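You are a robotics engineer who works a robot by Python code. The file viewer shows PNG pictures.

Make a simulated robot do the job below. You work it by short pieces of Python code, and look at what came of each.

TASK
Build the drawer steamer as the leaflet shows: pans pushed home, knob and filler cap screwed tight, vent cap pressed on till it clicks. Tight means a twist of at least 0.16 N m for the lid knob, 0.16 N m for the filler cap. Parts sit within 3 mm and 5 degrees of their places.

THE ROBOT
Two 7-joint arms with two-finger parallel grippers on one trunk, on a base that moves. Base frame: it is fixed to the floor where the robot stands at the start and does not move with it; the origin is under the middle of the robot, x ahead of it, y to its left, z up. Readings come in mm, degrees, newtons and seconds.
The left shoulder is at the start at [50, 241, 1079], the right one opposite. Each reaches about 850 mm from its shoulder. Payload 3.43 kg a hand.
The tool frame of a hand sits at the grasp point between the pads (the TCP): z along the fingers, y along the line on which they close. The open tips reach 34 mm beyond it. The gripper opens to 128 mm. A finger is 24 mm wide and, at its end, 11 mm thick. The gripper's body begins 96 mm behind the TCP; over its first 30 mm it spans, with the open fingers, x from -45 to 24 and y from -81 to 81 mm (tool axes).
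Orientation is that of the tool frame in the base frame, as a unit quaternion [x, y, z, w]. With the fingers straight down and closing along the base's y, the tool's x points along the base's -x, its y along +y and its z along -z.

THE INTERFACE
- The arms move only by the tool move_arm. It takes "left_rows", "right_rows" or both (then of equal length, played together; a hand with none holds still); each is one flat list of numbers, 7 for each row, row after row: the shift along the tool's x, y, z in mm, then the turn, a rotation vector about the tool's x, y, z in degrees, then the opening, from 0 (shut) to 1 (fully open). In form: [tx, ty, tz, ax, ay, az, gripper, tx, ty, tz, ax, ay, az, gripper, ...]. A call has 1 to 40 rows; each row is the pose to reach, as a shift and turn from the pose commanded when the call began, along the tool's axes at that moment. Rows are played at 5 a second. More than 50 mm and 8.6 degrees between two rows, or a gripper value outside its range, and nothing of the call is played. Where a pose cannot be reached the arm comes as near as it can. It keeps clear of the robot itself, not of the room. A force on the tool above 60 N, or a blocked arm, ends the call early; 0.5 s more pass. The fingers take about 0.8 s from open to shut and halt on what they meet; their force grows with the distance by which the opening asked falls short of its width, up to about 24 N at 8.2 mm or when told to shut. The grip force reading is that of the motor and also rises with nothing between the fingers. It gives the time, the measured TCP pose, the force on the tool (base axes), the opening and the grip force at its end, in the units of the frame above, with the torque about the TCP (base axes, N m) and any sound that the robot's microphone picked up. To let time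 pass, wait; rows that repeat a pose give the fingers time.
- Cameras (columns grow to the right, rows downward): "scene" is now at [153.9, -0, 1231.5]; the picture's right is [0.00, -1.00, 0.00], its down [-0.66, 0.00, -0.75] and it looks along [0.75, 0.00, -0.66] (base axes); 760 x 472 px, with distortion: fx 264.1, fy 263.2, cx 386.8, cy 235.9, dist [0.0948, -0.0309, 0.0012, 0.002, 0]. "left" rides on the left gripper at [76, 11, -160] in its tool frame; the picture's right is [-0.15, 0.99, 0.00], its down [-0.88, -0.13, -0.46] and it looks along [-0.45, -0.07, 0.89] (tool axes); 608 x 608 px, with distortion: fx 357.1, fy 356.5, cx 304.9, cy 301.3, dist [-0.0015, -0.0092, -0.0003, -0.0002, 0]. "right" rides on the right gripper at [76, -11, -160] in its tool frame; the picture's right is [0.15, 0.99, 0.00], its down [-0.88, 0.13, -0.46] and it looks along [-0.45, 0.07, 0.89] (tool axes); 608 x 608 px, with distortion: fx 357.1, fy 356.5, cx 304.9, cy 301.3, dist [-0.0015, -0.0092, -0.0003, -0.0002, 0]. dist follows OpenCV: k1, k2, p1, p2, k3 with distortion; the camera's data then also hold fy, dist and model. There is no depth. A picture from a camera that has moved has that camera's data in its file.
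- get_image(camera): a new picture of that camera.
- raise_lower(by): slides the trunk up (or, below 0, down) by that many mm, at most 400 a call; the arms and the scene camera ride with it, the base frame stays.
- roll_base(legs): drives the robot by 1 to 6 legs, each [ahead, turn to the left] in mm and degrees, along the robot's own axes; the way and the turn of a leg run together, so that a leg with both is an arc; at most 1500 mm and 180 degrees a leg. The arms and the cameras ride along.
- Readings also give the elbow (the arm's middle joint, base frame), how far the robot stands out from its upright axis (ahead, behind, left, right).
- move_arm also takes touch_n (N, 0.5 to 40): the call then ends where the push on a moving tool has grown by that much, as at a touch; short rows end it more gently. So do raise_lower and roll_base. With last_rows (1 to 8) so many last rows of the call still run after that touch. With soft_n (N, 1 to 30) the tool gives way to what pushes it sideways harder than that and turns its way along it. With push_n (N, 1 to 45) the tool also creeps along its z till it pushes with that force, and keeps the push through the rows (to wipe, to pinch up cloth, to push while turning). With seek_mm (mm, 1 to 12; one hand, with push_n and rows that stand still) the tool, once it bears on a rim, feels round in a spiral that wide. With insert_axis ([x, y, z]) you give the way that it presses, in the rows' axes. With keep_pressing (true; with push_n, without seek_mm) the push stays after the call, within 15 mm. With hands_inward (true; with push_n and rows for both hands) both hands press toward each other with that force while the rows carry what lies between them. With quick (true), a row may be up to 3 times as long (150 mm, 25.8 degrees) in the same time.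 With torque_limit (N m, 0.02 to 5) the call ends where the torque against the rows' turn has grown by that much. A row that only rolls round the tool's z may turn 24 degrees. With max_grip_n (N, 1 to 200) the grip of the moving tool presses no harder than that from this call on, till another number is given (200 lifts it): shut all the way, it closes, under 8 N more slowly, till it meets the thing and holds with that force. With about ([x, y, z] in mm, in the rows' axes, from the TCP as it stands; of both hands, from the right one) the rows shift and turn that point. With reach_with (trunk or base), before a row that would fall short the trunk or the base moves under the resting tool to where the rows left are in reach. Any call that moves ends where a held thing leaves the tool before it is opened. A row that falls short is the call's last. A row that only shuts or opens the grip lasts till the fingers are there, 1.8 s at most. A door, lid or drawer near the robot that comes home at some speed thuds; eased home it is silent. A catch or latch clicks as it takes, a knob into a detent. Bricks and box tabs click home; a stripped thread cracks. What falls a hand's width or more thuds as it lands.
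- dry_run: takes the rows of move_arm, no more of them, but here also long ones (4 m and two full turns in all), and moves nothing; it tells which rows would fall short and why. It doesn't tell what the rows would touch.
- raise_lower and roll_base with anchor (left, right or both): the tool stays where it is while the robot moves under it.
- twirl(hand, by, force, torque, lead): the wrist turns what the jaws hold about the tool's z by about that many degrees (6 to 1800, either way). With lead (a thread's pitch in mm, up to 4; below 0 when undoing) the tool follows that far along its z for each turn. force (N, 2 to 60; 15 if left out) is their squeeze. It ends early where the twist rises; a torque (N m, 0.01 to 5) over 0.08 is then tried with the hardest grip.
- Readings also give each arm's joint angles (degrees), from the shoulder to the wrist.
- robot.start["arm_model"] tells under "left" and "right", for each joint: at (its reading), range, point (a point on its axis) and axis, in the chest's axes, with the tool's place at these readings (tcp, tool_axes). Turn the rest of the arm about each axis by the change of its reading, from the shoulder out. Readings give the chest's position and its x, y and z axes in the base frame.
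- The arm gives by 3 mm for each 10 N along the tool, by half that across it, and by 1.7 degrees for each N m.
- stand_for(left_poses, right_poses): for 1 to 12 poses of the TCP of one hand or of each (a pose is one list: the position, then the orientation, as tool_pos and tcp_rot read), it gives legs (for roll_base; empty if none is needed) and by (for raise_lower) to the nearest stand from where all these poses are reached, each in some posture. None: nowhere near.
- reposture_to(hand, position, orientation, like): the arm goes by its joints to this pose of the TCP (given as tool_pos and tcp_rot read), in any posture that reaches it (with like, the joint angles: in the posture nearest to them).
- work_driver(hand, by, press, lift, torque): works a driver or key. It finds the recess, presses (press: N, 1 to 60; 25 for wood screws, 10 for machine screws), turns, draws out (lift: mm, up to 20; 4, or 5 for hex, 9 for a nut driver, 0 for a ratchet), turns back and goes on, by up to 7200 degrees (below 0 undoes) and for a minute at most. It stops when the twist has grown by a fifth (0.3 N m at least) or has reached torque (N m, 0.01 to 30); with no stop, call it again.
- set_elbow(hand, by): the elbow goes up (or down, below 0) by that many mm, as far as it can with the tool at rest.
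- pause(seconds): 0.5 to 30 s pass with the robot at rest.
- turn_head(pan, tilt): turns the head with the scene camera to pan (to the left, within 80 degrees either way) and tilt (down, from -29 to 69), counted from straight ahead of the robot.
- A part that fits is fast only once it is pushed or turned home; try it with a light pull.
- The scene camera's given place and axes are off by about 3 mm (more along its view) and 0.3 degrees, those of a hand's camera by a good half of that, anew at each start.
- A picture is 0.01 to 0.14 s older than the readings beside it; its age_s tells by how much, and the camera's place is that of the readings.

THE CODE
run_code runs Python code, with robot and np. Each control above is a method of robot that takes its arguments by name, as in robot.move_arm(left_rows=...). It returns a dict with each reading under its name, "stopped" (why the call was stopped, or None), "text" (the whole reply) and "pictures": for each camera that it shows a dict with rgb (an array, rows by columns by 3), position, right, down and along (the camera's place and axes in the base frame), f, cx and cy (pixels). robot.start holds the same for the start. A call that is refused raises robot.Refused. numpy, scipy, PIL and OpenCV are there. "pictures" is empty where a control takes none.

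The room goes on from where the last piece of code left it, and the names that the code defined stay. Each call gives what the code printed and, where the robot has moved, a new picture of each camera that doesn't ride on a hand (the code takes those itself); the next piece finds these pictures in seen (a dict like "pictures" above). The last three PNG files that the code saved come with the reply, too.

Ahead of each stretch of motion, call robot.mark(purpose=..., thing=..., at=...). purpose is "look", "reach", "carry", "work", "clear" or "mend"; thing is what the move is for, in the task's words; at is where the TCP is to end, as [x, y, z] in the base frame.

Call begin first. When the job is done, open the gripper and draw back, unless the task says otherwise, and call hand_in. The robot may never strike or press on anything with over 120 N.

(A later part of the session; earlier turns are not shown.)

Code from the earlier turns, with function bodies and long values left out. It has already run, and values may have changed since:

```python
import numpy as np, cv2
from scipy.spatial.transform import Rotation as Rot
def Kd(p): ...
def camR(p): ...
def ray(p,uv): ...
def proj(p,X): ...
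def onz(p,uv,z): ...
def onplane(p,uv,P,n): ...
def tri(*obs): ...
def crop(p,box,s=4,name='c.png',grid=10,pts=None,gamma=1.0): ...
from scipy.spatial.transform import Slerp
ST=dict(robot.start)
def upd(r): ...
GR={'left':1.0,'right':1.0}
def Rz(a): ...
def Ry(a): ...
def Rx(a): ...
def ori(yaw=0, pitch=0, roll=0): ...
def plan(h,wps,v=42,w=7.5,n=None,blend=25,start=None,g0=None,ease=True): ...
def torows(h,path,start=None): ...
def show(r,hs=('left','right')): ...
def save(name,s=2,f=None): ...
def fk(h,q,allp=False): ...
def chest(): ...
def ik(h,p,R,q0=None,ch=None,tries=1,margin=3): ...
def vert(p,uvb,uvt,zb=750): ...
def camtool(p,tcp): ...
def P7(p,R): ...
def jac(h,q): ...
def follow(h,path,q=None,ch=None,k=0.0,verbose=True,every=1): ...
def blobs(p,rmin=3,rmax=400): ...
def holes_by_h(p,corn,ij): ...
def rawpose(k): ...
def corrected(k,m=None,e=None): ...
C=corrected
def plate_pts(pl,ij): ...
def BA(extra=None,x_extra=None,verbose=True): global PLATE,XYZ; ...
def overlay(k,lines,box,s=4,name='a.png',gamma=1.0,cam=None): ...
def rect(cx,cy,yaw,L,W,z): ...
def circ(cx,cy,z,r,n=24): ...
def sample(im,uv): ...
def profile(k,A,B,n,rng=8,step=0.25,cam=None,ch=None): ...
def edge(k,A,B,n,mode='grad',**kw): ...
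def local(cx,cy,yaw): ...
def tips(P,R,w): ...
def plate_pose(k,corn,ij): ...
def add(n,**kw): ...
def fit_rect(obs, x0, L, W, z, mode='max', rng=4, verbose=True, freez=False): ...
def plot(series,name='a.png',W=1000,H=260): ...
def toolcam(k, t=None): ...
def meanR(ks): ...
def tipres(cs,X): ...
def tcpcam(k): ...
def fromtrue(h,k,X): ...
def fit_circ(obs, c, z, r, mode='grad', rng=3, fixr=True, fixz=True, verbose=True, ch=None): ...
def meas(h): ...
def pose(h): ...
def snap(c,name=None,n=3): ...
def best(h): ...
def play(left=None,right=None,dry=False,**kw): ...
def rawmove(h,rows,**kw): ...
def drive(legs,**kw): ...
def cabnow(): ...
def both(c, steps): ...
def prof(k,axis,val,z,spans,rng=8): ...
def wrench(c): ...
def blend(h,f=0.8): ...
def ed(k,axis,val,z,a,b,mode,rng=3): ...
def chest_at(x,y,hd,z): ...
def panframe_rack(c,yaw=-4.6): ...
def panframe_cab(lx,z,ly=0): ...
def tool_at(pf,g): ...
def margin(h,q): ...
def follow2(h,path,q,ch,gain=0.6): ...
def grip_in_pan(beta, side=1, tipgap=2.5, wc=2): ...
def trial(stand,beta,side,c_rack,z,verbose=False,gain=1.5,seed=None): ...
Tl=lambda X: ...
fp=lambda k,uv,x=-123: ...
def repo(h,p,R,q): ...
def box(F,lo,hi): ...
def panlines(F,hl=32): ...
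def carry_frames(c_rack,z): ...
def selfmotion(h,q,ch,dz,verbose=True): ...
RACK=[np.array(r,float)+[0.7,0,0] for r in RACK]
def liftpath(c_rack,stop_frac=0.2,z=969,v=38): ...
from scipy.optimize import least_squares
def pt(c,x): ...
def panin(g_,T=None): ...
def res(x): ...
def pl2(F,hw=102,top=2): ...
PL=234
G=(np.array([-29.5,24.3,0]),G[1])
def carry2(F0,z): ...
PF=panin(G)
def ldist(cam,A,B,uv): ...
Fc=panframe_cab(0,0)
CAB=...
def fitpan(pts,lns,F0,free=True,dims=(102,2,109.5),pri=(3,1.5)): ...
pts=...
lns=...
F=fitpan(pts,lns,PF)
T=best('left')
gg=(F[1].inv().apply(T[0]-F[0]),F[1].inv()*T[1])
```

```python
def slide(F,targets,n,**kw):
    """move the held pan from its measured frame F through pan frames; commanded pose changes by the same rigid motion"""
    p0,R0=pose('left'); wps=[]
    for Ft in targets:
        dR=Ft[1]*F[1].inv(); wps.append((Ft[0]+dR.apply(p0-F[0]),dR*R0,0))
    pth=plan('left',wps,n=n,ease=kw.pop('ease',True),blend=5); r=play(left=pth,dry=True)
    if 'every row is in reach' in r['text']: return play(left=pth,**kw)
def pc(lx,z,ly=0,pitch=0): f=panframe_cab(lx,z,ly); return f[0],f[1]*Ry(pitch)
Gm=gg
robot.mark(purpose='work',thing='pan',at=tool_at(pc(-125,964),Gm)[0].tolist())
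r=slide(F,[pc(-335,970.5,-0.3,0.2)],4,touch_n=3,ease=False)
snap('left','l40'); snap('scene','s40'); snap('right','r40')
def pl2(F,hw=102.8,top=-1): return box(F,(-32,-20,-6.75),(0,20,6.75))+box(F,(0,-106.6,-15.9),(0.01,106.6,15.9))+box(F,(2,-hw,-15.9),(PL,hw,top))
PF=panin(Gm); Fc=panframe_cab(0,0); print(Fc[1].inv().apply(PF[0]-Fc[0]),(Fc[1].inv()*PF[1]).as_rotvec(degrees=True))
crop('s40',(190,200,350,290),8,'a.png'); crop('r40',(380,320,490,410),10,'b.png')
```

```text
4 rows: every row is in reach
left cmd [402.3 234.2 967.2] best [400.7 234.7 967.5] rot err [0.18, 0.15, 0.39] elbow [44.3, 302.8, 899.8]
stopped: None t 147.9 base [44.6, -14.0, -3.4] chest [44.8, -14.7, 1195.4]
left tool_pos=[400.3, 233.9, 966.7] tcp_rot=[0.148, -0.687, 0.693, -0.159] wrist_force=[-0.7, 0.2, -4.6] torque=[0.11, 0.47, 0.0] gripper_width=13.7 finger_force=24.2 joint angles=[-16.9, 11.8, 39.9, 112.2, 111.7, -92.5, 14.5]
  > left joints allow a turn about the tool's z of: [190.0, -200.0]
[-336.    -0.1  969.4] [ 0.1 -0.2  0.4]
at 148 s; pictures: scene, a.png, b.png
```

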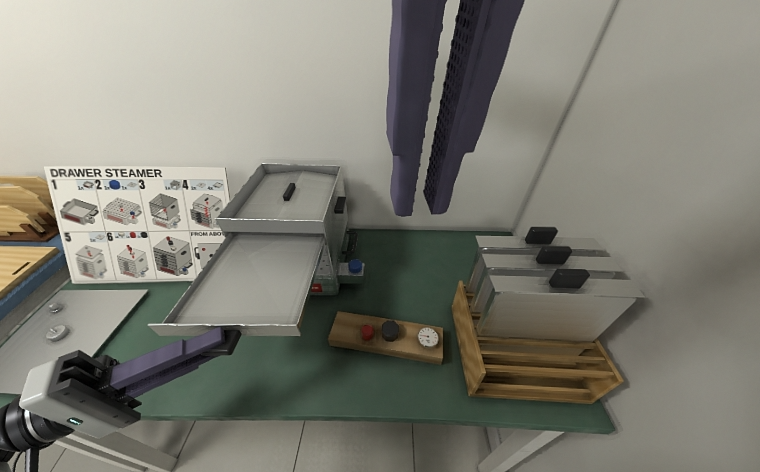

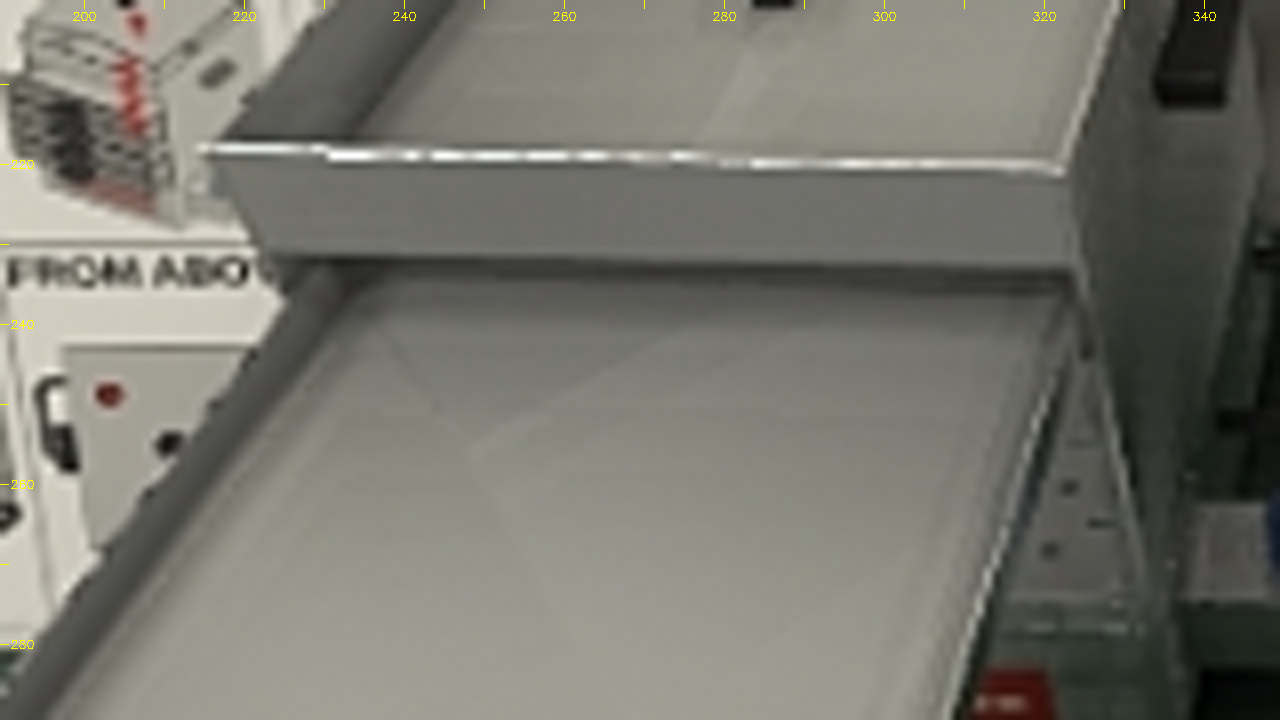

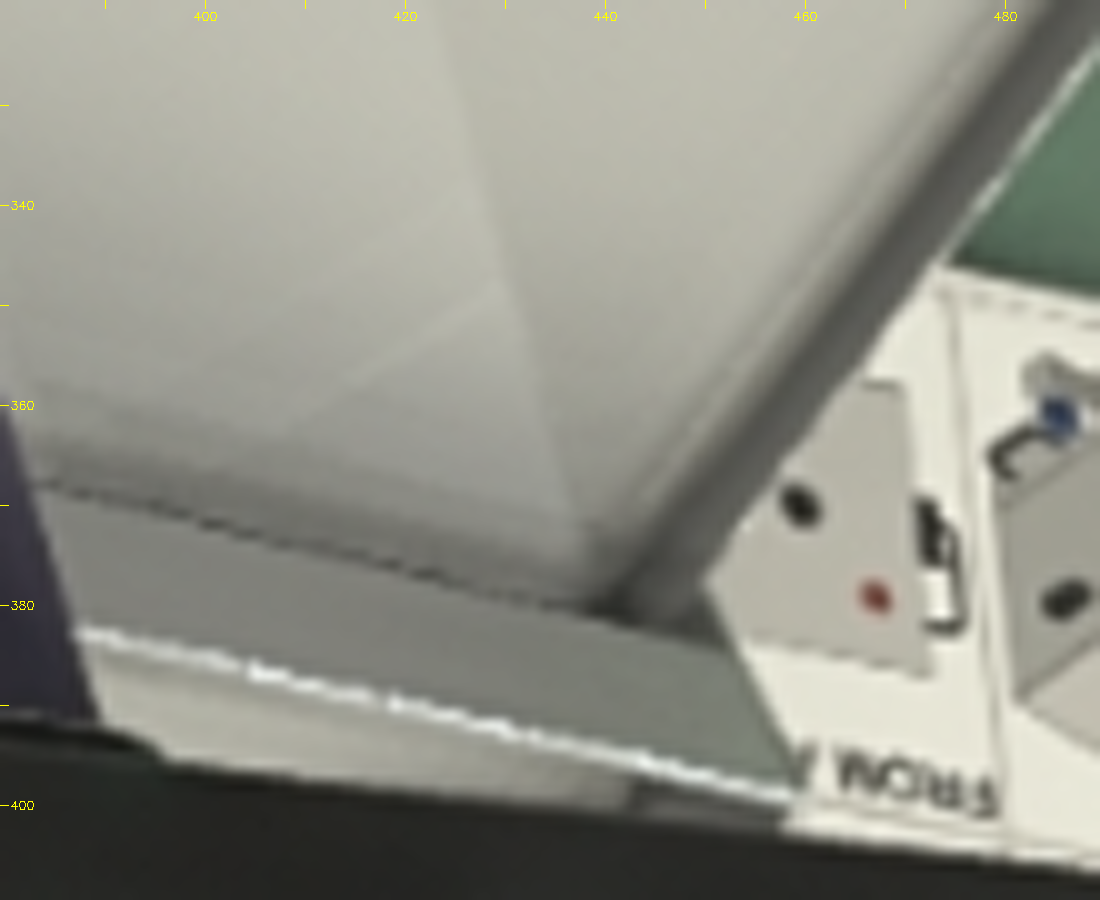

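```python
Fm=(PF[0],PF[1]*Rz(-0.15))
r=slide(Fm,[pc(-142,966,0,0.1)],10)
PF=panin(Gm); print(Fc[1].inv().apply(PF[0]-Fc[0]),(Fc[1].inv()*PF[1]).as_rotvec(degrees=True))
snap('scene','s41'); crop('s41',(170,200,350,290),7,'a.png')
```

```text
10 rows: every row is in reach
left cmd [595.7 218.  963.9] best [593.1 219.5 966.3] rot err [-0.15, 0.1, 0.1] elbow [216.7, 323.9, 922.9]
stopped: None t 150.9 base [44.6, -14.0, -3.4] chest [44.9, -14.9, 1195.4]
left tool_pos=[593.3, 219.3, 965.8] tcp_rot=[0.147, -0.686, 0.696, -0.154] wrist_force=[0.0, -1.9, -4.3] torque=[0.09, 0.45, -0.13] gripper_width=13.7 finger_force=24.1 joint angles=[16.4, 19.3, 21.2, 78.7, 101.5, -85.8, 10.7]
  > left joints allow a turn about the tool's z of: [180.0, -190.0]
[-143.3    0.8  968.2] [-0.3  0.  -0.1]
at 151 s; pictures: scene, a.png
```

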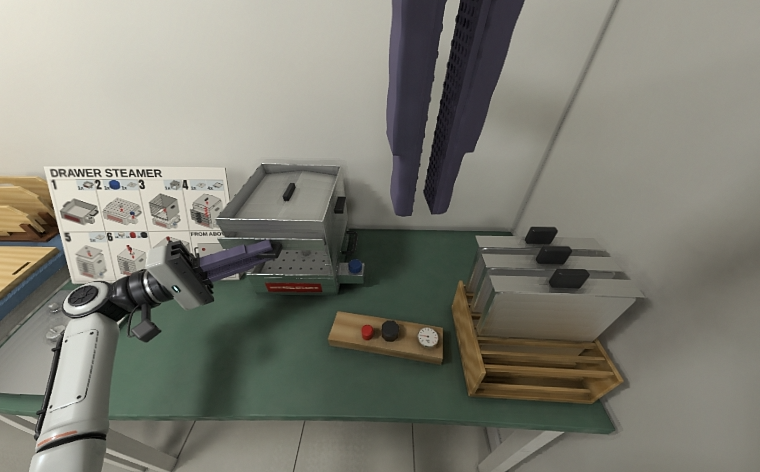

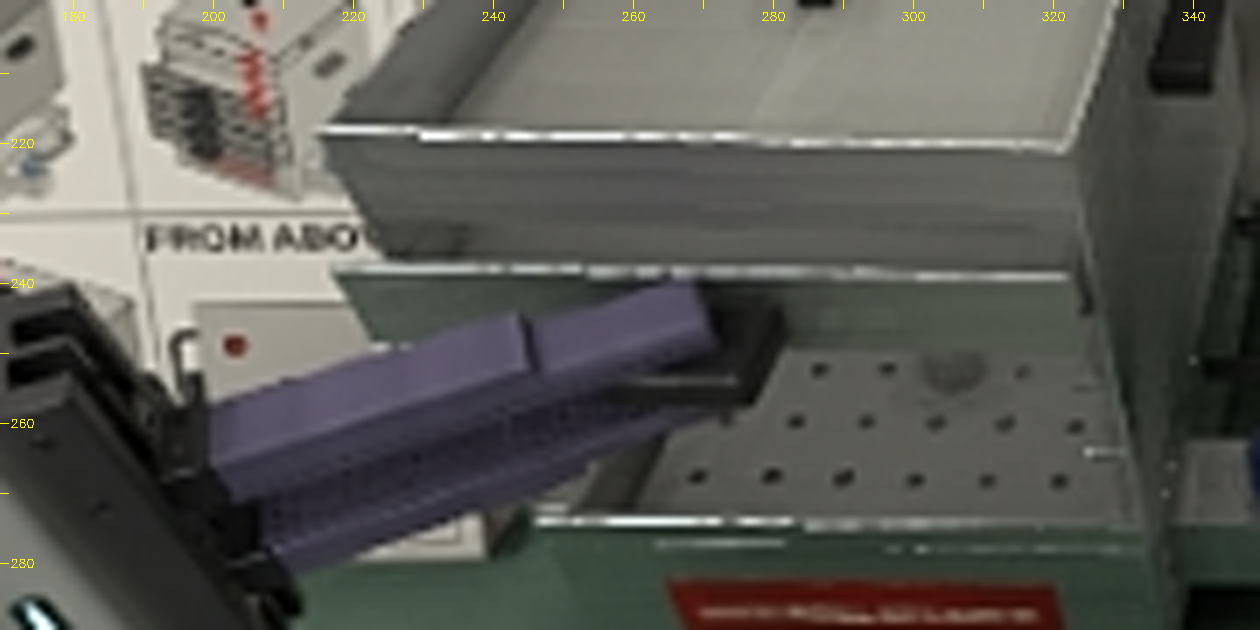

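```python
r=slide(PF,[pc(-132,964.3,-0.3,0.15),pc(-120,964.0,-0.3,0.15)],6,touch_n=5,ease=False)
PF=panin(Gm); print(Fc[1].inv().apply(PF[0]-Fc[0]),(Fc[1].inv()*PF[1]).as_rotvec(degrees=True))
snap('scene','s42'); snap('right','r42'); crop('s42',(170,200,350,290),7,'a.png'); crop('r42',(380,320,520,410),9,'b.png')
```

```text
6 rows: every row is in reach
left cmd [602.3 216.6 961.1] best [602.8 218.  963.7] rot err [-0.14, -0.5, 0.24] elbow [225.1, 323.5, 925.6]
stopped: stopped in row 4 (left hand): the force on the tool changed by as much as was asked; the commanded pose now lies on the row's line, as far along as the tool got t 154.7 base [44.6, -14.0, -3.4] chest [44.5, -14.9, 1195.4]
left tool_pos=[602.2, 217.9, 961.6] tcp_rot=[0.145, -0.687, 0.694, -0.159] wrist_force=[1.5, -0.4, 1.3] torque=[0.16, 0.22, -0.03] gripper_width=13.7 finger_force=23.8 joint angles=[18.0, 19.3, 20.4, 76.5, 100.8, -85.3, 9.3]
  > left joints allow a turn about the tool's z of: [180.0, -190.0]
  > stopped in row 4 (left hand): the force on the tool changed by as much as was asked; the commanded pose now lies on the row's line, as far along as the tool got
[-133.4    0.2  965.7] [ 0.1 -0.4  0.1]
at 155 s; pictures: scene, a.png, b.png
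```

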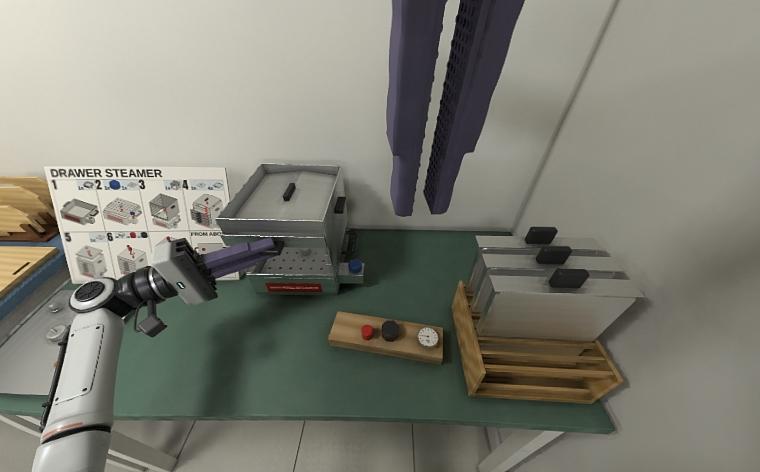

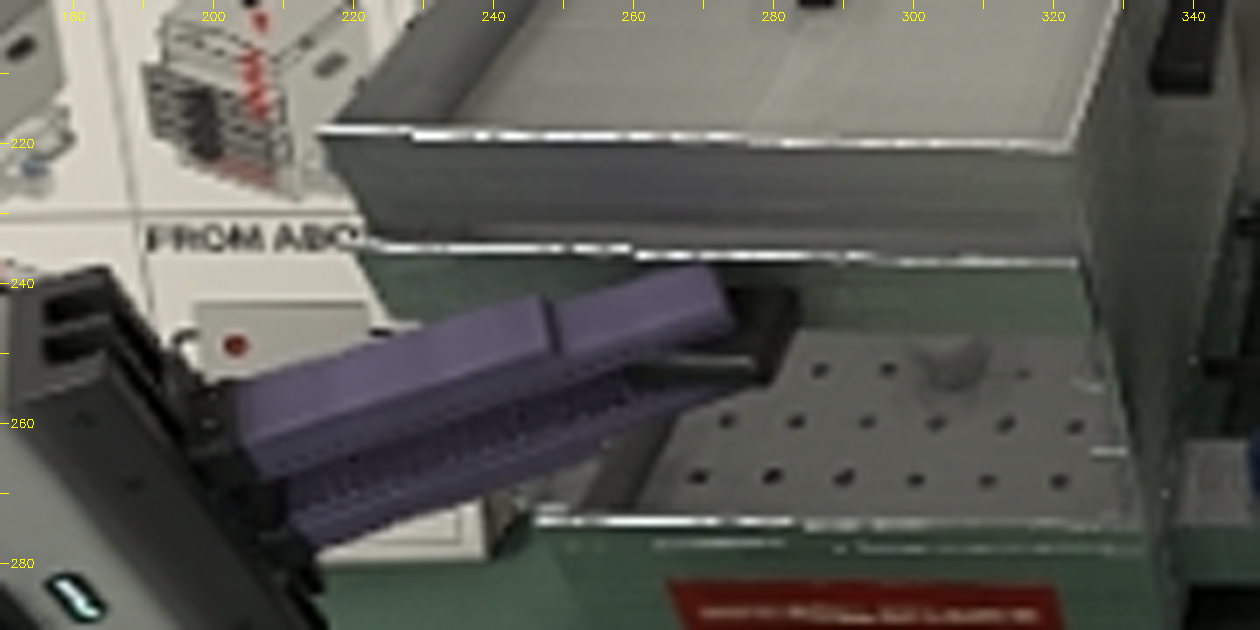

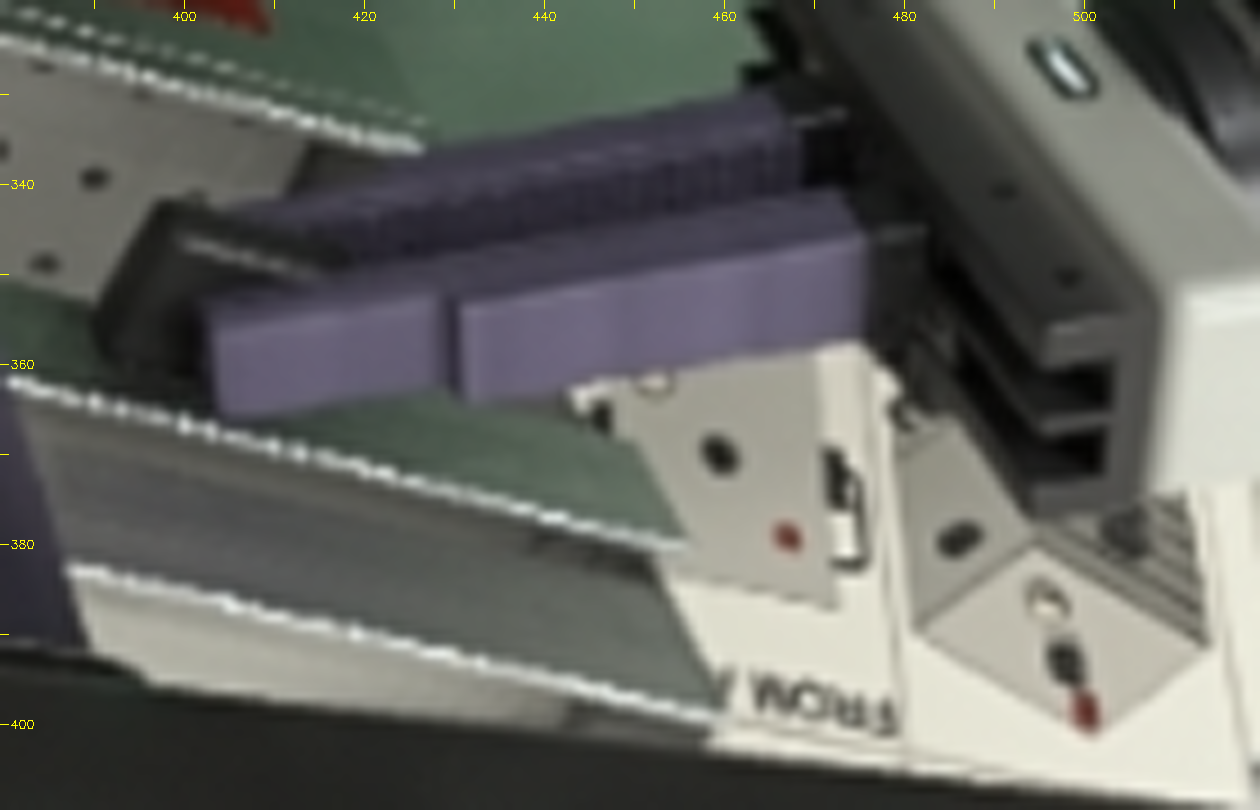

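```python
p0,R0=pose('left'); dx=Fc[1].apply([1,0,0])
r=play(left=[(p0+dx*d+[0,0,0.3],R0,0) for d in(3,6,8,10,12,14,16)],touch_n=7)
PF=panin(Gm); print(Fc[1].inv().apply(PF[0]-Fc[0]),(Fc[1].inv()*PF[1]).as_rotvec(degrees=True))
snap('scene','s43'); snap('right','r43'); overlay('s43',CAB,(170,200,350,290),7,'a.png'); crop('r43',(380,320,520,410),9,'b.png')
```

```text
left cmd [608.7 216.  961.4] best [608.6 215.6 964.4] rot err [-0.08, -0.39, 0.38] elbow [231.7, 326.2, 924.9]
stopped: stopped in row 4 (left hand): the force on the tool changed by as much as was asked; the commanded pose now lies on the row's line, as far along as the tool got t 158.7 base [44.6, -14.0, -3.4] chest [44.3, -14.9, 1195.4]
left tool_pos=[609.2, 215.1, 962.9] tcp_rot=[0.147, -0.687, 0.693, -0.16] wrist_force=[-1.3, -0.9, 1.8] torque=[0.17, 0.24, 0.03] gripper_width=13.7 finger_force=24.1 joint angles=[19.2, 19.2, 19.9, 75.2, 100.4, -85.0, 9.0]
  > left joints allow a turn about the tool's z of: [180.0, -190.0]
  > stopped in row 4 (left hand): the force on the tool changed by as much as was asked; the commanded pose now lies on the row's line, as far along as the tool got
[-127.3   -1.7  966.4] [ 0.1 -0.3  0.3]
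at 159 s; pictures: scene, a.png, b.png
```

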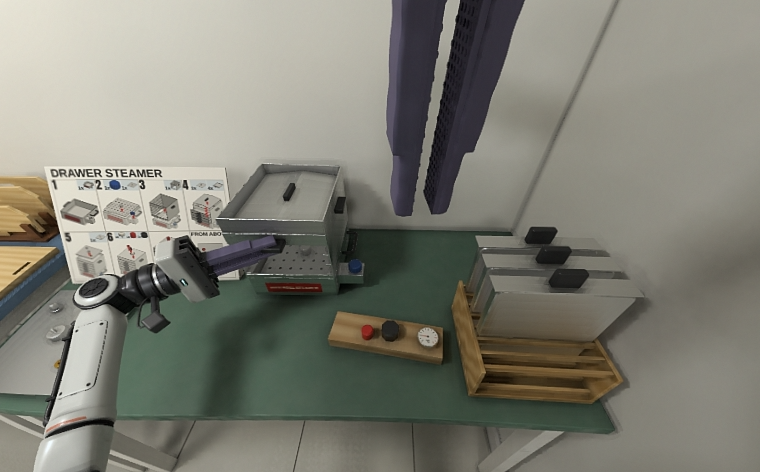

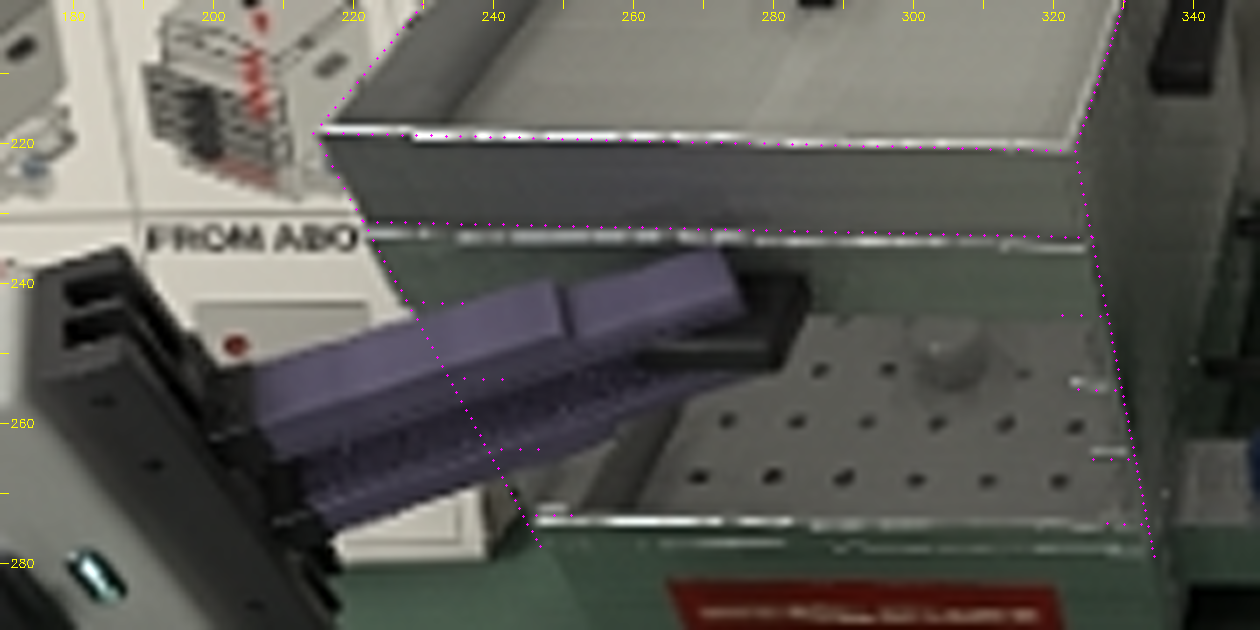

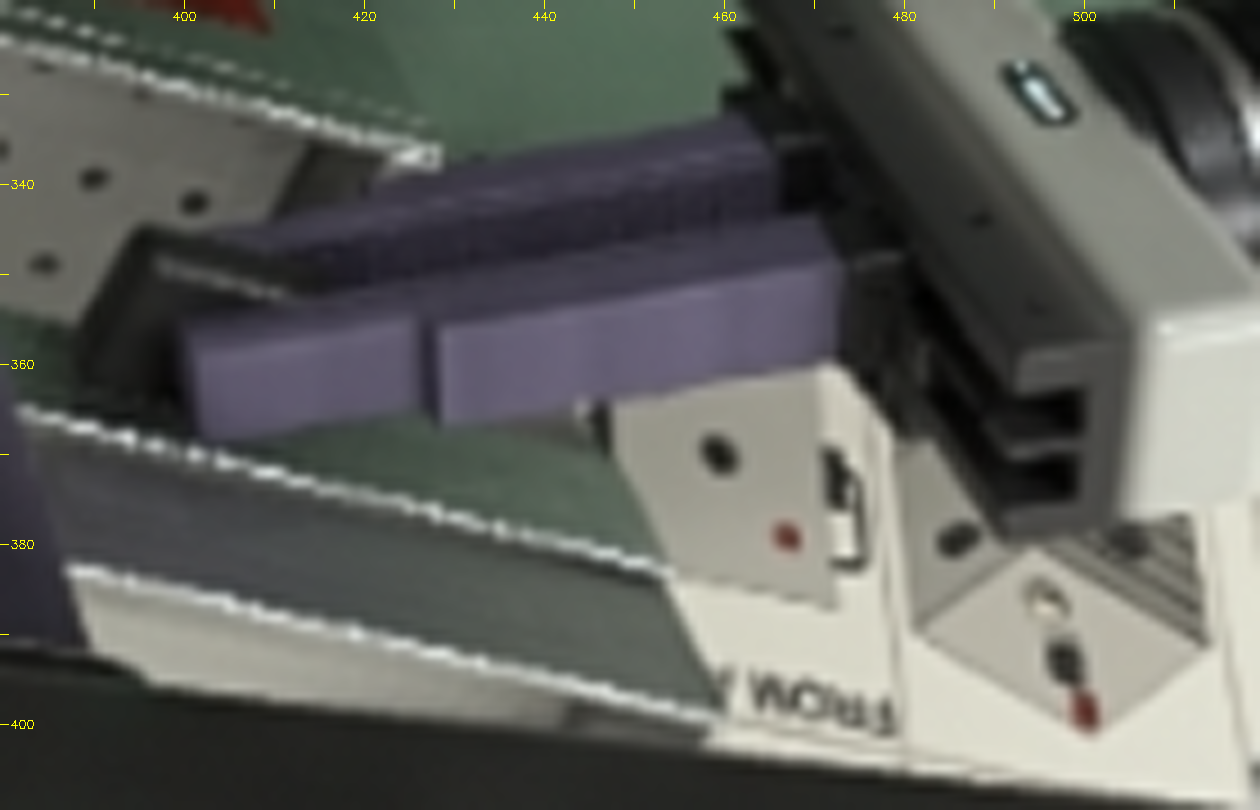

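```python
S43=C('s43')
bl=[onz(S43,uv,790) for uv in((337,311),(442.5,327.5),(442.3,357.5),(327.5,339))]; print(np.round(bl,1))
bc=np.mean(bl,0); byaw=np.degrees(np.arctan2(*( (bl[0]+bl[1]-bl[2]-bl[3])[[1,0]]))); d_=bl[0]+bl[3]-bl[1]-bl[2]; byaw=np.degrees(np.arctan2(d_[1],d_[0]))-90; print(bc,byaw,np.linalg.norm(d_)/2)
def obst(skip,npans):
    O={}
    O['bench']=((np.array([0,0,0.]),Rz(0)),(-500,-900,0),(1500,1500,760))
    O['block']=((bc*[1,1,0],Rz(byaw)),(-36,-115,700),(36,115,813))
    Fc=panframe_cab(0,0); O['cab']=(Fc,(-126,-108,700),(123,108,1016)); O['filler']=(Fc,(-110,-175,700),(-50,-108,838))
    for i in range(npans): O['h%d'%i]=(Fc,(-160,-21,965-34*i-7),(-123,21,965-34*i+7))
    Fr=(np.array([RACK[0][0],RACK[0][1],0]),Rz(-4.7))
    O['boardL']=(Fr,(-35,106,700),(180,118,874)); O['boardR']=(Fr,(-35,-118,700),(180,-106,874))
    for i in range(4):
        if i>skip: O['pan%d'%i]=(Fr,(50.05*i-16,-107,700),(50.05*i+16,107,1010)); O['ph%d'%i]=(Fr,(50.05*i-7,-20,1000),(50.05*i+7,20,1043))
    O['wall']=(Fr,(-900,-500,0),(900,-135,2000))
    return O
PANPTS=np.concatenate([np.linspace(l[0],l[1],24) for l in box((np.zeros(3),Rz(0)),(0,-103,-16),(PL,103,0))+box((np.zeros(3),Rz(0)),(0,-107,-16),(2,107,16))])
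def clear(pth,g,O,pts=PANPTS,start=None):
    out={}; P=([start] if start else [])+list(pth)
    for i in range(len(P)-1):
        sl=Slerp([0,1],Rot.concatenate([P[i][1],P[i+1][1]]))
        for u in(0.25,.5,.75,1):
            F=panin(g,(P[i][0]+u*(P[i+1][0]-P[i][0]),sl(u))); W=F[0]+F[1].apply(pts)
            for k,(Fo,lo,hi) in O.items():
                l=Fo[1].inv().apply(W-Fo[0]); d=np.maximum(np.array(lo)-l,l-np.array(hi)); dd=np.where((d>0).any(1),np.linalg.norm(np.clip(d,0,None),axis=1),d.max(1)).min()
                if k not in out or dd<out[k][0]: out[k]=(round(float(dd),1),i+u)
    return out
G=grip_in_pan(60,-1,tipgap=2,wc=2); print(G[0])
def carrypath(i,z,start=None):
    A=panframe_rack(RACK[i],-4.7); W0=start or tool_at(A,G); side=Rz(-4.7).apply([0,1,0]); p0,R0=W0
    first=[(p0+[0,0,dz]+side*dy,R0,0) for dz,dy in((13,0),(48,0),(88,0),(110,0),(115,12))]
    c=RACK[i]
    hi=(c+side*150+[0,0,114],Rz(-4.7)*Ry(90))
    m1=(np.array([min(c[0]+12,480),-75,1116]),Rz(-4.7)*Ry(86)); m2=(np.array([416,92,max(z+60,1015)]),Rz(-4.8)*Ry(44)); pre=pc(-123-PL-16,z,0,-1.0)
    rest=plan('left',[(*tool_at(f,G),0) for f in(hi,m1,m2,pre)],v=36,w=6.5,blend=20,start=first[-1][:2],g0=0)
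    return first+rest
for i in(1,2,3):
    pth=carrypath(i,970-34*i); print(i,len(pth),clear(pth[3:],G,obst(i,i)))
```

```text
[[ 562.3   73.3  790. ]
 [ 506.9 -171.4  790. ]
 [ 440.9 -155.9  790. ]
 [ 493.7   87.9  790. ]]
[501.  -41.5 790. ] -12.492322520886745 250.1756457002115
[-29.4  25.4   0. ]
1 27 {'bench': (78.9, 13.75), 'block': (25.9, 13.75), 'cab': (5.5, 19.75), 'filler': (44.8, 17.75), 'h0': (17.9, 23), 'boardL': (9.2, 8), 'boardR': (14.1, 0.25), 'pan2': (28.4, 7.75), 'ph2': (43.0, 4.25), 'pan3': (77.7, 8.25), 'ph3': (93.1, 5), 'wall': (31.0, 0.25)}
2 27 {'bench': (78.9, 14), 'block': (26.0, 13.75), 'cab': (5.6, 20), 'filler': (35.8, 18.75), 'h0': (51.9, 23), 'h1': (17.9, 23), 'boardL': (9.2, 8), 'boardR': (14.1, 0.25), 'pan3': (34.0, 0.25), 'ph3': (43.0, 4), 'wall': (31.0, 0.25)}
3 28 {'bench': (77.5, 17.75), 'block': (26.0, 14.75), 'cab': (5.6, 21), 'filler': (26.0, 21), 'h0': (80.8, 15.5), 'h1': (51.9, 24), 'h2': (17.9, 24), 'boardL': (9.2, 8.75), 'boardR': (14.1, 0.25), 'wall': (31.0, 0.25)}
at 159 s; pictures: none, as the robot has not moved
```

```python
def carrypath(i,z,start=None,m2x=406):
    A=panframe_rack(RACK[i],-4.7); W0=start or tool_at(A,G); side=Rz(-4.7).apply([0,1,0]); p0,R0=W0
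    first=[(p0+[0,0,dz]+side*dy,R0,0) for dz,dy in((13,0),(48,0),(88,0),(110,0),(116,12))]
    c=RACK[i]
    hi=(c+side*150+[0,0,116],Rz(-4.7)*Ry(90))
    m1=(np.array([min(c[0]+12,480),-75,1120]),Rz(-4.7)*Ry(86)); m2=(np.array([m2x,92,max(z+60,1015)]),Rz(-4.8)*Ry(44)); pre=pc(-123-PL-16,z,0,-1.0)
    rest=plan('left',[(*tool_at(f,G),0) for f in(hi,m1,m2,pre)],v=36,w=6.5,blend=20,start=first[-1][:2],g0=0)
    return first+rest
def backpath(i,op=0.22):
    p0,R0=pose('left'); dx=Fc[1].apply([1,0,0]); dy=Fc[1].apply([0,1,0]); gp=tool_at(panframe_rack(RACK[i],-4.7),G)
    a=p0-dx*55+dy*12; hov=gp[0]+Rz(-4.7).apply([0,38,32]); sl=Slerp([0,1],Rot.concatenate([R0,gp[1]]))
    m=np.array([min(a[0]-40,gp[0][0]+25),-70,1085])
    return plan('left',[(a,R0,GR['left']),(m,sl(0.85),op),(hov,gp[1],op)],v=42,w=7.5,blend=20),gp
pth,gp=backpath(1); r=play(left=pth+[(gp[0],gp[1],0.22)],dry=True)
o=follow2('left',pth+[gp],ST['left_joint angles'],chest())
for p,x_ in zip(pth+[gp],o): print(p[0],x_[0].round(0),x_[1].round(0),round(x_[2],1))
c2=carrypath(1,936); o2=follow2('left',c2,o[-1][0],chest())
for p,x_ in zip(c2,o2): print(p[0],x_[0].round(0),x_[1].round(0),round(x_[2],1))
```

```text
19 rows: every row is in reach
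[598.5 219.2 961.4] [ 17.  20.  20.  77. 101. -85.  10.] [221. 327. 925.] 0.0
[568.6 227.8 961.7] [ 12.  20.  23.  83. 103. -86.  12.] [194. 332. 917.] 0.0
[550.  212.8 969.6] [  8.  20.  22.  92. 102. -84.  21.] [174. 333. 912.] 0.0
[542.7 183.3 981.6] [  7.  20.  19. 100.  98. -81.  34.] [168. 333. 911.] 0.0
[535.4 153.9 993.6] [  7.  21.  15. 106.  93. -79.  47.] [170. 334. 912.] 0.0
[ 528.1  124.4 1005.6] [  8.  21.  11. 111.  89. -78.  61.] [178. 336. 914.] 0.0
[ 520.8   95.  1017.6] [ 11.  22.   6. 115.  84. -79.  75.] [193. 335. 918.] 0.0
[ 513.6   65.5 1029.7] [ 16.  21.   1. 118.  80. -80.  88.] [213. 330. 923.] 0.0
[ 506.3   36.1 1041.7] [ 20.  20.  -4. 119.  77. -83. 101.] [237. 320. 929.] 0.0
[ 499.     6.7 1053.7] [ 26.  18.  -9. 119.  75. -86. 113.] [262. 306. 938.] 0.0
[ 491.7  -22.8 1065.7] [ 31.  15. -13. 117.  73. -88. 124.] [286. 289. 948.] 0.0
[ 484.5  -52.2 1077.7] [ 36.  12. -17. 115.  73. -90. 134.] [307. 270. 961.] 0.0
[ 478.1  -86.6 1083.6] [ 39.   8. -21. 112.  71. -91. 141.] [322. 246. 970.] 0.0
[ 473.1 -128.1 1080.5] [ 41.   3. -26. 108.  67. -89. 144.] [327. 218. 974.] 0.0
[ 468.2 -169.6 1077.3] [ 42.  -2. -29. 104.  64. -87. 147.] [329. 188. 979.] 0.0
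[ 463.2 -211.2 1074.1] [ 44.  -7. -32.  98.  60. -85. 149.] [330. 158. 986.] 0.0
[ 459.4 -242.9 1071.7] [ 45. -12. -34.  93.  58. -84. 150.] [329. 136. 993.] 0.0
[ 458.2 -253.5 1070.9] [ 45. -13. -34.  91.  58. -83. 150.] [327. 127. 996.] 0.0
[ 455.1 -291.3 1038.9] [ 43. -17. -37.  84.  54. -77. 147.] [315. 110. 992.] 0.0
[ 455.1 -291.3 1051.9] [ 45. -17. -37.  85.  55. -79. 148.] [320. 107. 998.] 0.0
[ 455.1 -291.3 1086.9] [ 49. -19. -35.  85.  55. -81. 151.] [ 331.   99. 1016.] 0.0
[ 455.1 -291.3 1126.9] [ 54. -20. -33.  84.  56. -84. 155.] [ 343.   90. 1039.] 0.0
[ 455.1 -291.3 1148.9] [ 57. -21. -32.  83.  57. -85. 156.] [ 350.   86. 1054.] 0.0
[ 456.  -279.4 1154.9] [ 57. -20. -31.  85.  58. -87. 157.] [ 353.   92. 1054.] 0.0
[ 456.7 -271.3 1154.9] [ 57. -19. -31.  86.  59. -87. 157.] [ 355.   98. 1052.] 0.0
[ 458.7 -246.9 1154.9] [ 56. -16. -30.  90.  61. -90. 158.] [ 358.  113. 1044.] 0.0
[ 461.6 -211.4 1154.9] [ 55. -12. -27.  95.  64. -93. 158.] [ 361.  135. 1035.] 0.0
[ 464.6 -175.5 1154.9] [ 54.  -8. -25.  99.  67. -95. 158.] [ 363.  157. 1028.] 0.0
[ 466.8 -139.6 1154.5] [ 53.  -3. -22. 103.  71. -97. 158.] [ 364.  181. 1022.] 0.0
[ 466.4 -103.7 1152.6] [ 51.   1. -19. 106.  75. -99. 157.] [ 362.  207. 1015.] 0.0
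[ 465.4  -67.8 1150.3] [  49.    6.  -16.  110.   79. -100.  156.] [ 358.  234. 1009.] 0.0
[ 459.   -36.8 1140.6] [  46.   11.  -14.  115.   82. -100.  152.] [345. 264. 997.] 0.0
[ 447.   -10.6 1123.1] [ 40.  17. -12. 122.  83. -97. 146.] [320. 295. 979.] 0.0
[ 435.    15.5 1105.4] [ 32.  22.  -8. 128.  84. -94. 139.] [287. 324. 962.] 0.0
[ 422.9   41.6 1087.8] [ 23.  26.  -2. 133.  85. -91. 130.] [246. 349. 947.] 0.0
[ 410.8   67.7 1070.2] [ 13.  28.   6. 137.  88. -88. 119.] [198. 366. 934.] 0.0
[ 398.8   93.8 1052.5] [  1.  28.  14. 139.  90. -86. 105.] [145. 371. 925.] 0.0
[ 388.1  118.3 1035.5] [ -8.  25.  22. 139.  94. -85.  91.] [ 97. 364. 919.] 0.0
[ 383.2  136.7 1020.6] [-15.  22.  27. 138.  96. -84.  77.] [ 63. 350. 916.] 0.0
[ 379.5  153.9 1006.1] [-19.  18.  31. 136.  99. -85.  64.] [ 38. 335. 915.] 0.0
[375.8 171.  991.7] [-22.  15.  34. 132. 102. -85.  51.] [ 20. 322. 915.] 0.0
[372.1 188.2 977.3] [-24.  13.  37. 128. 105. -87.  39.] [  8. 311. 915.] 0.0
[368.4 205.3 962.8] [-25.  11.  38. 122. 109. -89.  27.] [  2. 304. 916.] 0.0
[364.8 222.3 948.5] [-25.  11.  40. 117. 112. -91.  16.] [ -0. 301. 915.] 0.0
[362.2 233.9 938.8] [-25.  11.  40. 112. 114. -92.   8.] [ -0. 302. 916.] 0.0
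[361.4 237.8 935.5] [-26.  12.  40. 111. 116. -92.   6.] [ -2. 306. 918.] 0.0
at 161 s; pictures: scene
```

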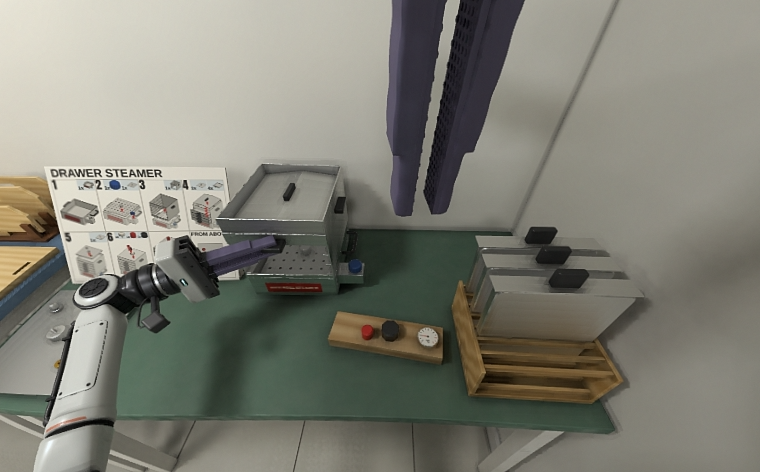

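```python
def release(push=1.3,op=0.16,dz=0.5):
    p0,R0=pose('left'); p=p0+Fc[1].apply([push,0,dz]); robot.mark(purpose='clear',thing='pan',at=(p0-Fc[1].apply([55,-12,0])).tolist())
    return play(left=[(p,R0,0),(p,R0,op)])
release()
pth,gp=backpath(1); r=play(left=pth,dry=True)
if 'every row is in reach' in r['text']:
    robot.mark(purpose='reach',thing='pan',at=gp[0].tolist()); play(left=pth)
snap('left','l44'); snap('scene','s44'); snap('right','r44')
L=[]
for i in range(1,4): L+=box(panframe_rack(RACK[i],-4.7),(-33,-20.5,-6.75),(0,20.5,6.75))+box(panframe_rack(RACK[i],-4.7),(0,-106.6,-15.9),(0.01,106.6,15.9))
overlay('l44',L,(150,130,450,430),4,'a.png'); crop('r44',(370,320,510,410),9,'b.png')
```

```text
left cmd [610.  215.9 961.9] best [610.7 217.1 963.9] rot err [0.03, 0.08, 0.19] elbow [230.6, 321.9, 929.0]
stopped: None t 163.1 base [44.5, -14.0, -3.4] chest [44.7, -13.3, 1195.0]
left tool_pos=[610.5, 216.8, 962.3] tcp_rot=[0.148, -0.689, 0.692, -0.156] wrist_force=[-1.3, -0.3, -0.2] torque=[-0.02, 0.03, -0.07] gripper_width=20.6 finger_force=0.1 joint angles=[19.6, 19.4, 19.6, 74.8, 100.2, -85.0, 9.5]
  > left joints allow a turn about the tool's z of: [180.0, -190.0]
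18 rows: every row is in reach
left cmd [ 458.2 -253.5 1070.9] best [ 463.3 -251.  1073.4] rot err [-0.11, 0.1, 0.21] elbow [329.4, 124.4, 996.5]
stopped: None t 167.3 base [44.5, -13.9, -3.4] chest [45.5, -13.6, 1196.3]
left tool_pos=[462.9, -251.0, 1072.6] tcp_rot=[-0.588, 0.635, -0.34, -0.368] wrist_force=[-0.2, -0.2, -0.9] torque=[-0.02, 0.01, -0.01] gripper_width=27.7 finger_force=0.1 joint angles=[44.9, -14.0, -32.8, 90.7, 56.8, -84.1, 149.7]
  > left joints allow a turn about the tool's z of: [330.0, 0.0]
at 167 s; pictures: scene, a.png, b.png
```

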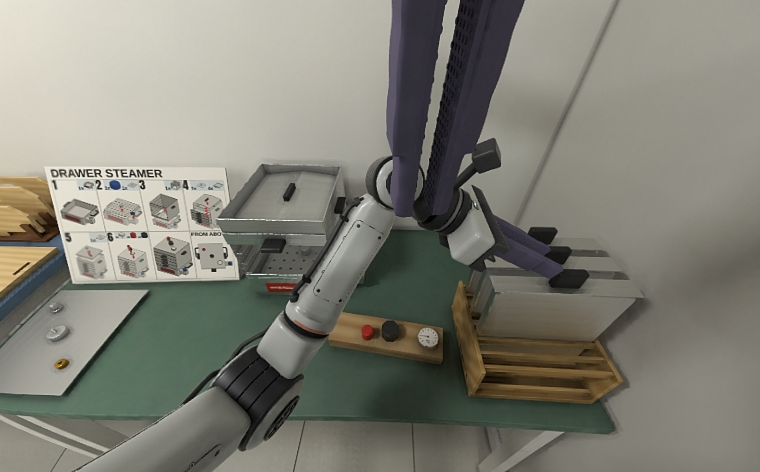

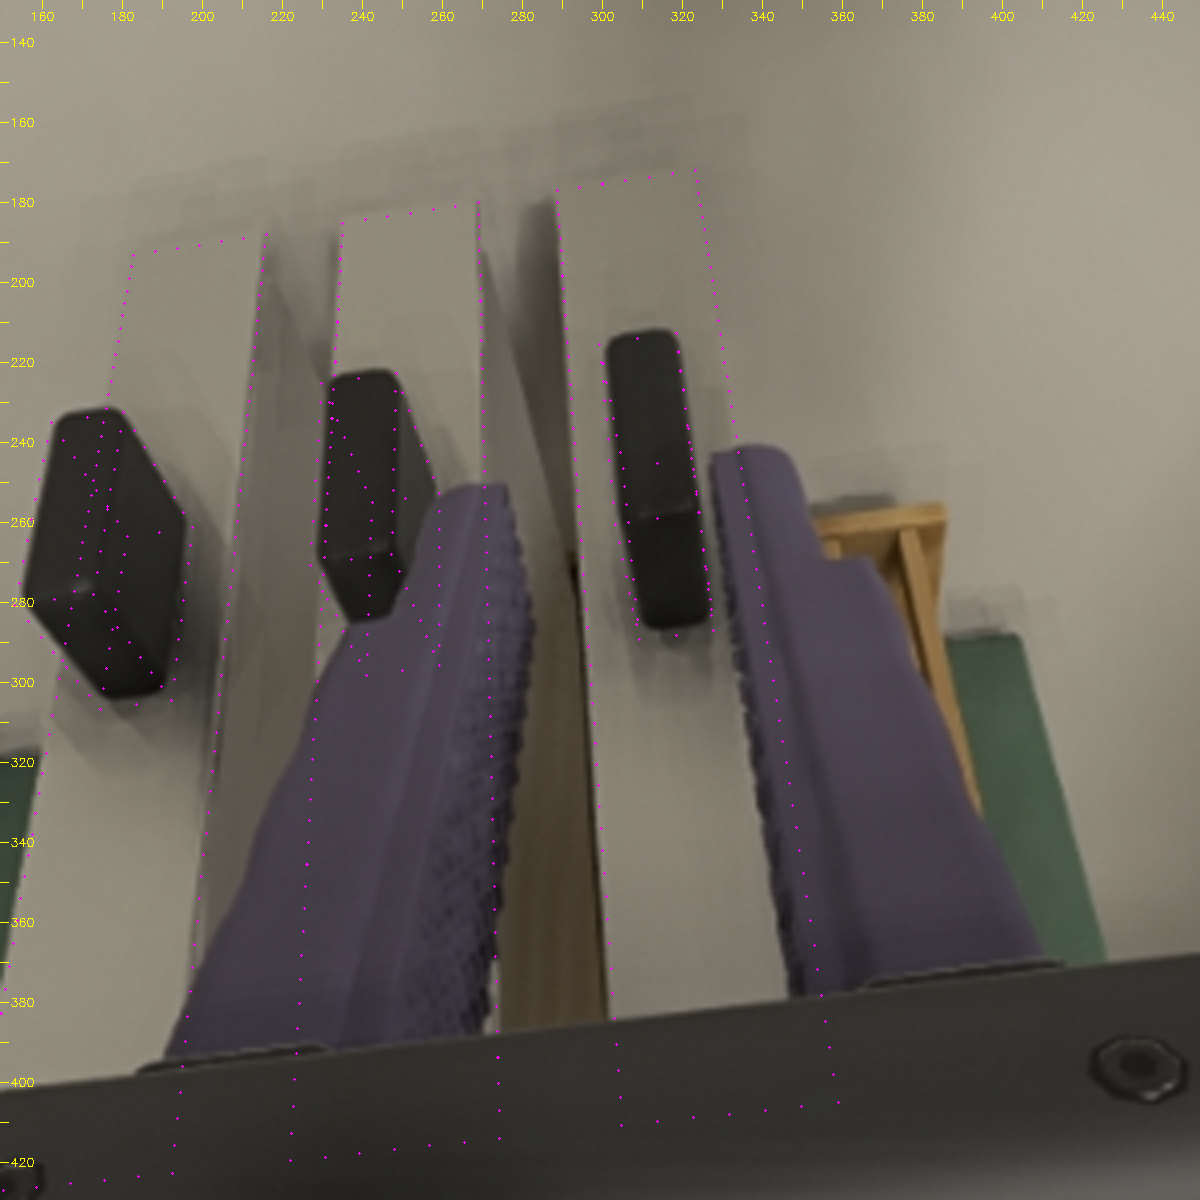

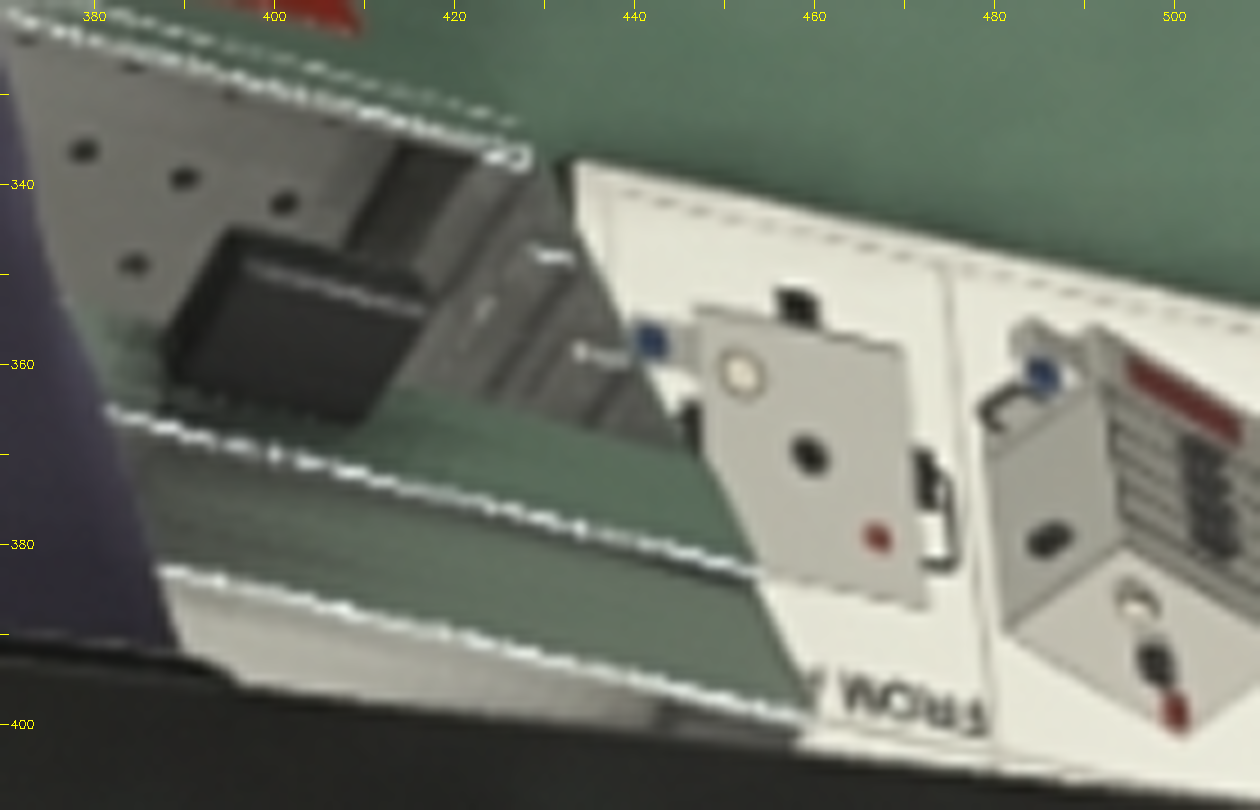

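```python
blend('left',0.9)
pth=plan('left',[(gp[0]+[0.3,0.3,0.6],gp[1],0.22)],v=20)
r=play(left=pth,dry=True)
if 'every row is in reach' in r['text']: play(left=pth)
snap('left','l45'); overlay('l45',L,(200,150,400,400),4,'a.png'); print(best('left')[0]-gp[0])
```

```text
5 rows: every row is in reach
left cmd [ 455.4 -291.  1039.5] best [ 454.3 -291.1 1037.3] rot err [-0.01, -0.08, 0.09] elbow [326.7, 125.2, 996.7]
stopped: None t 168.8 base [44.6, -14.0, -3.4] chest [45.5, -13.7, 1196.3]
left tool_pos=[452.4, -290.6, 1036.6] tcp_rot=[-0.587, 0.636, -0.34, -0.367] wrist_force=[-0.6, -0.6, 0.6] torque=[0.01, 0.0, -0.02] gripper_width=27.7 finger_force=0.1 joint angles=[45.4, -13.4, -41.8, 85.0, 57.9, -73.6, 149.7]
  > left joints allow a turn about the tool's z of: [330.0, -10.0]
[-0.8  0.3 -1.6]
at 169 s; pictures: scene, a.png
```

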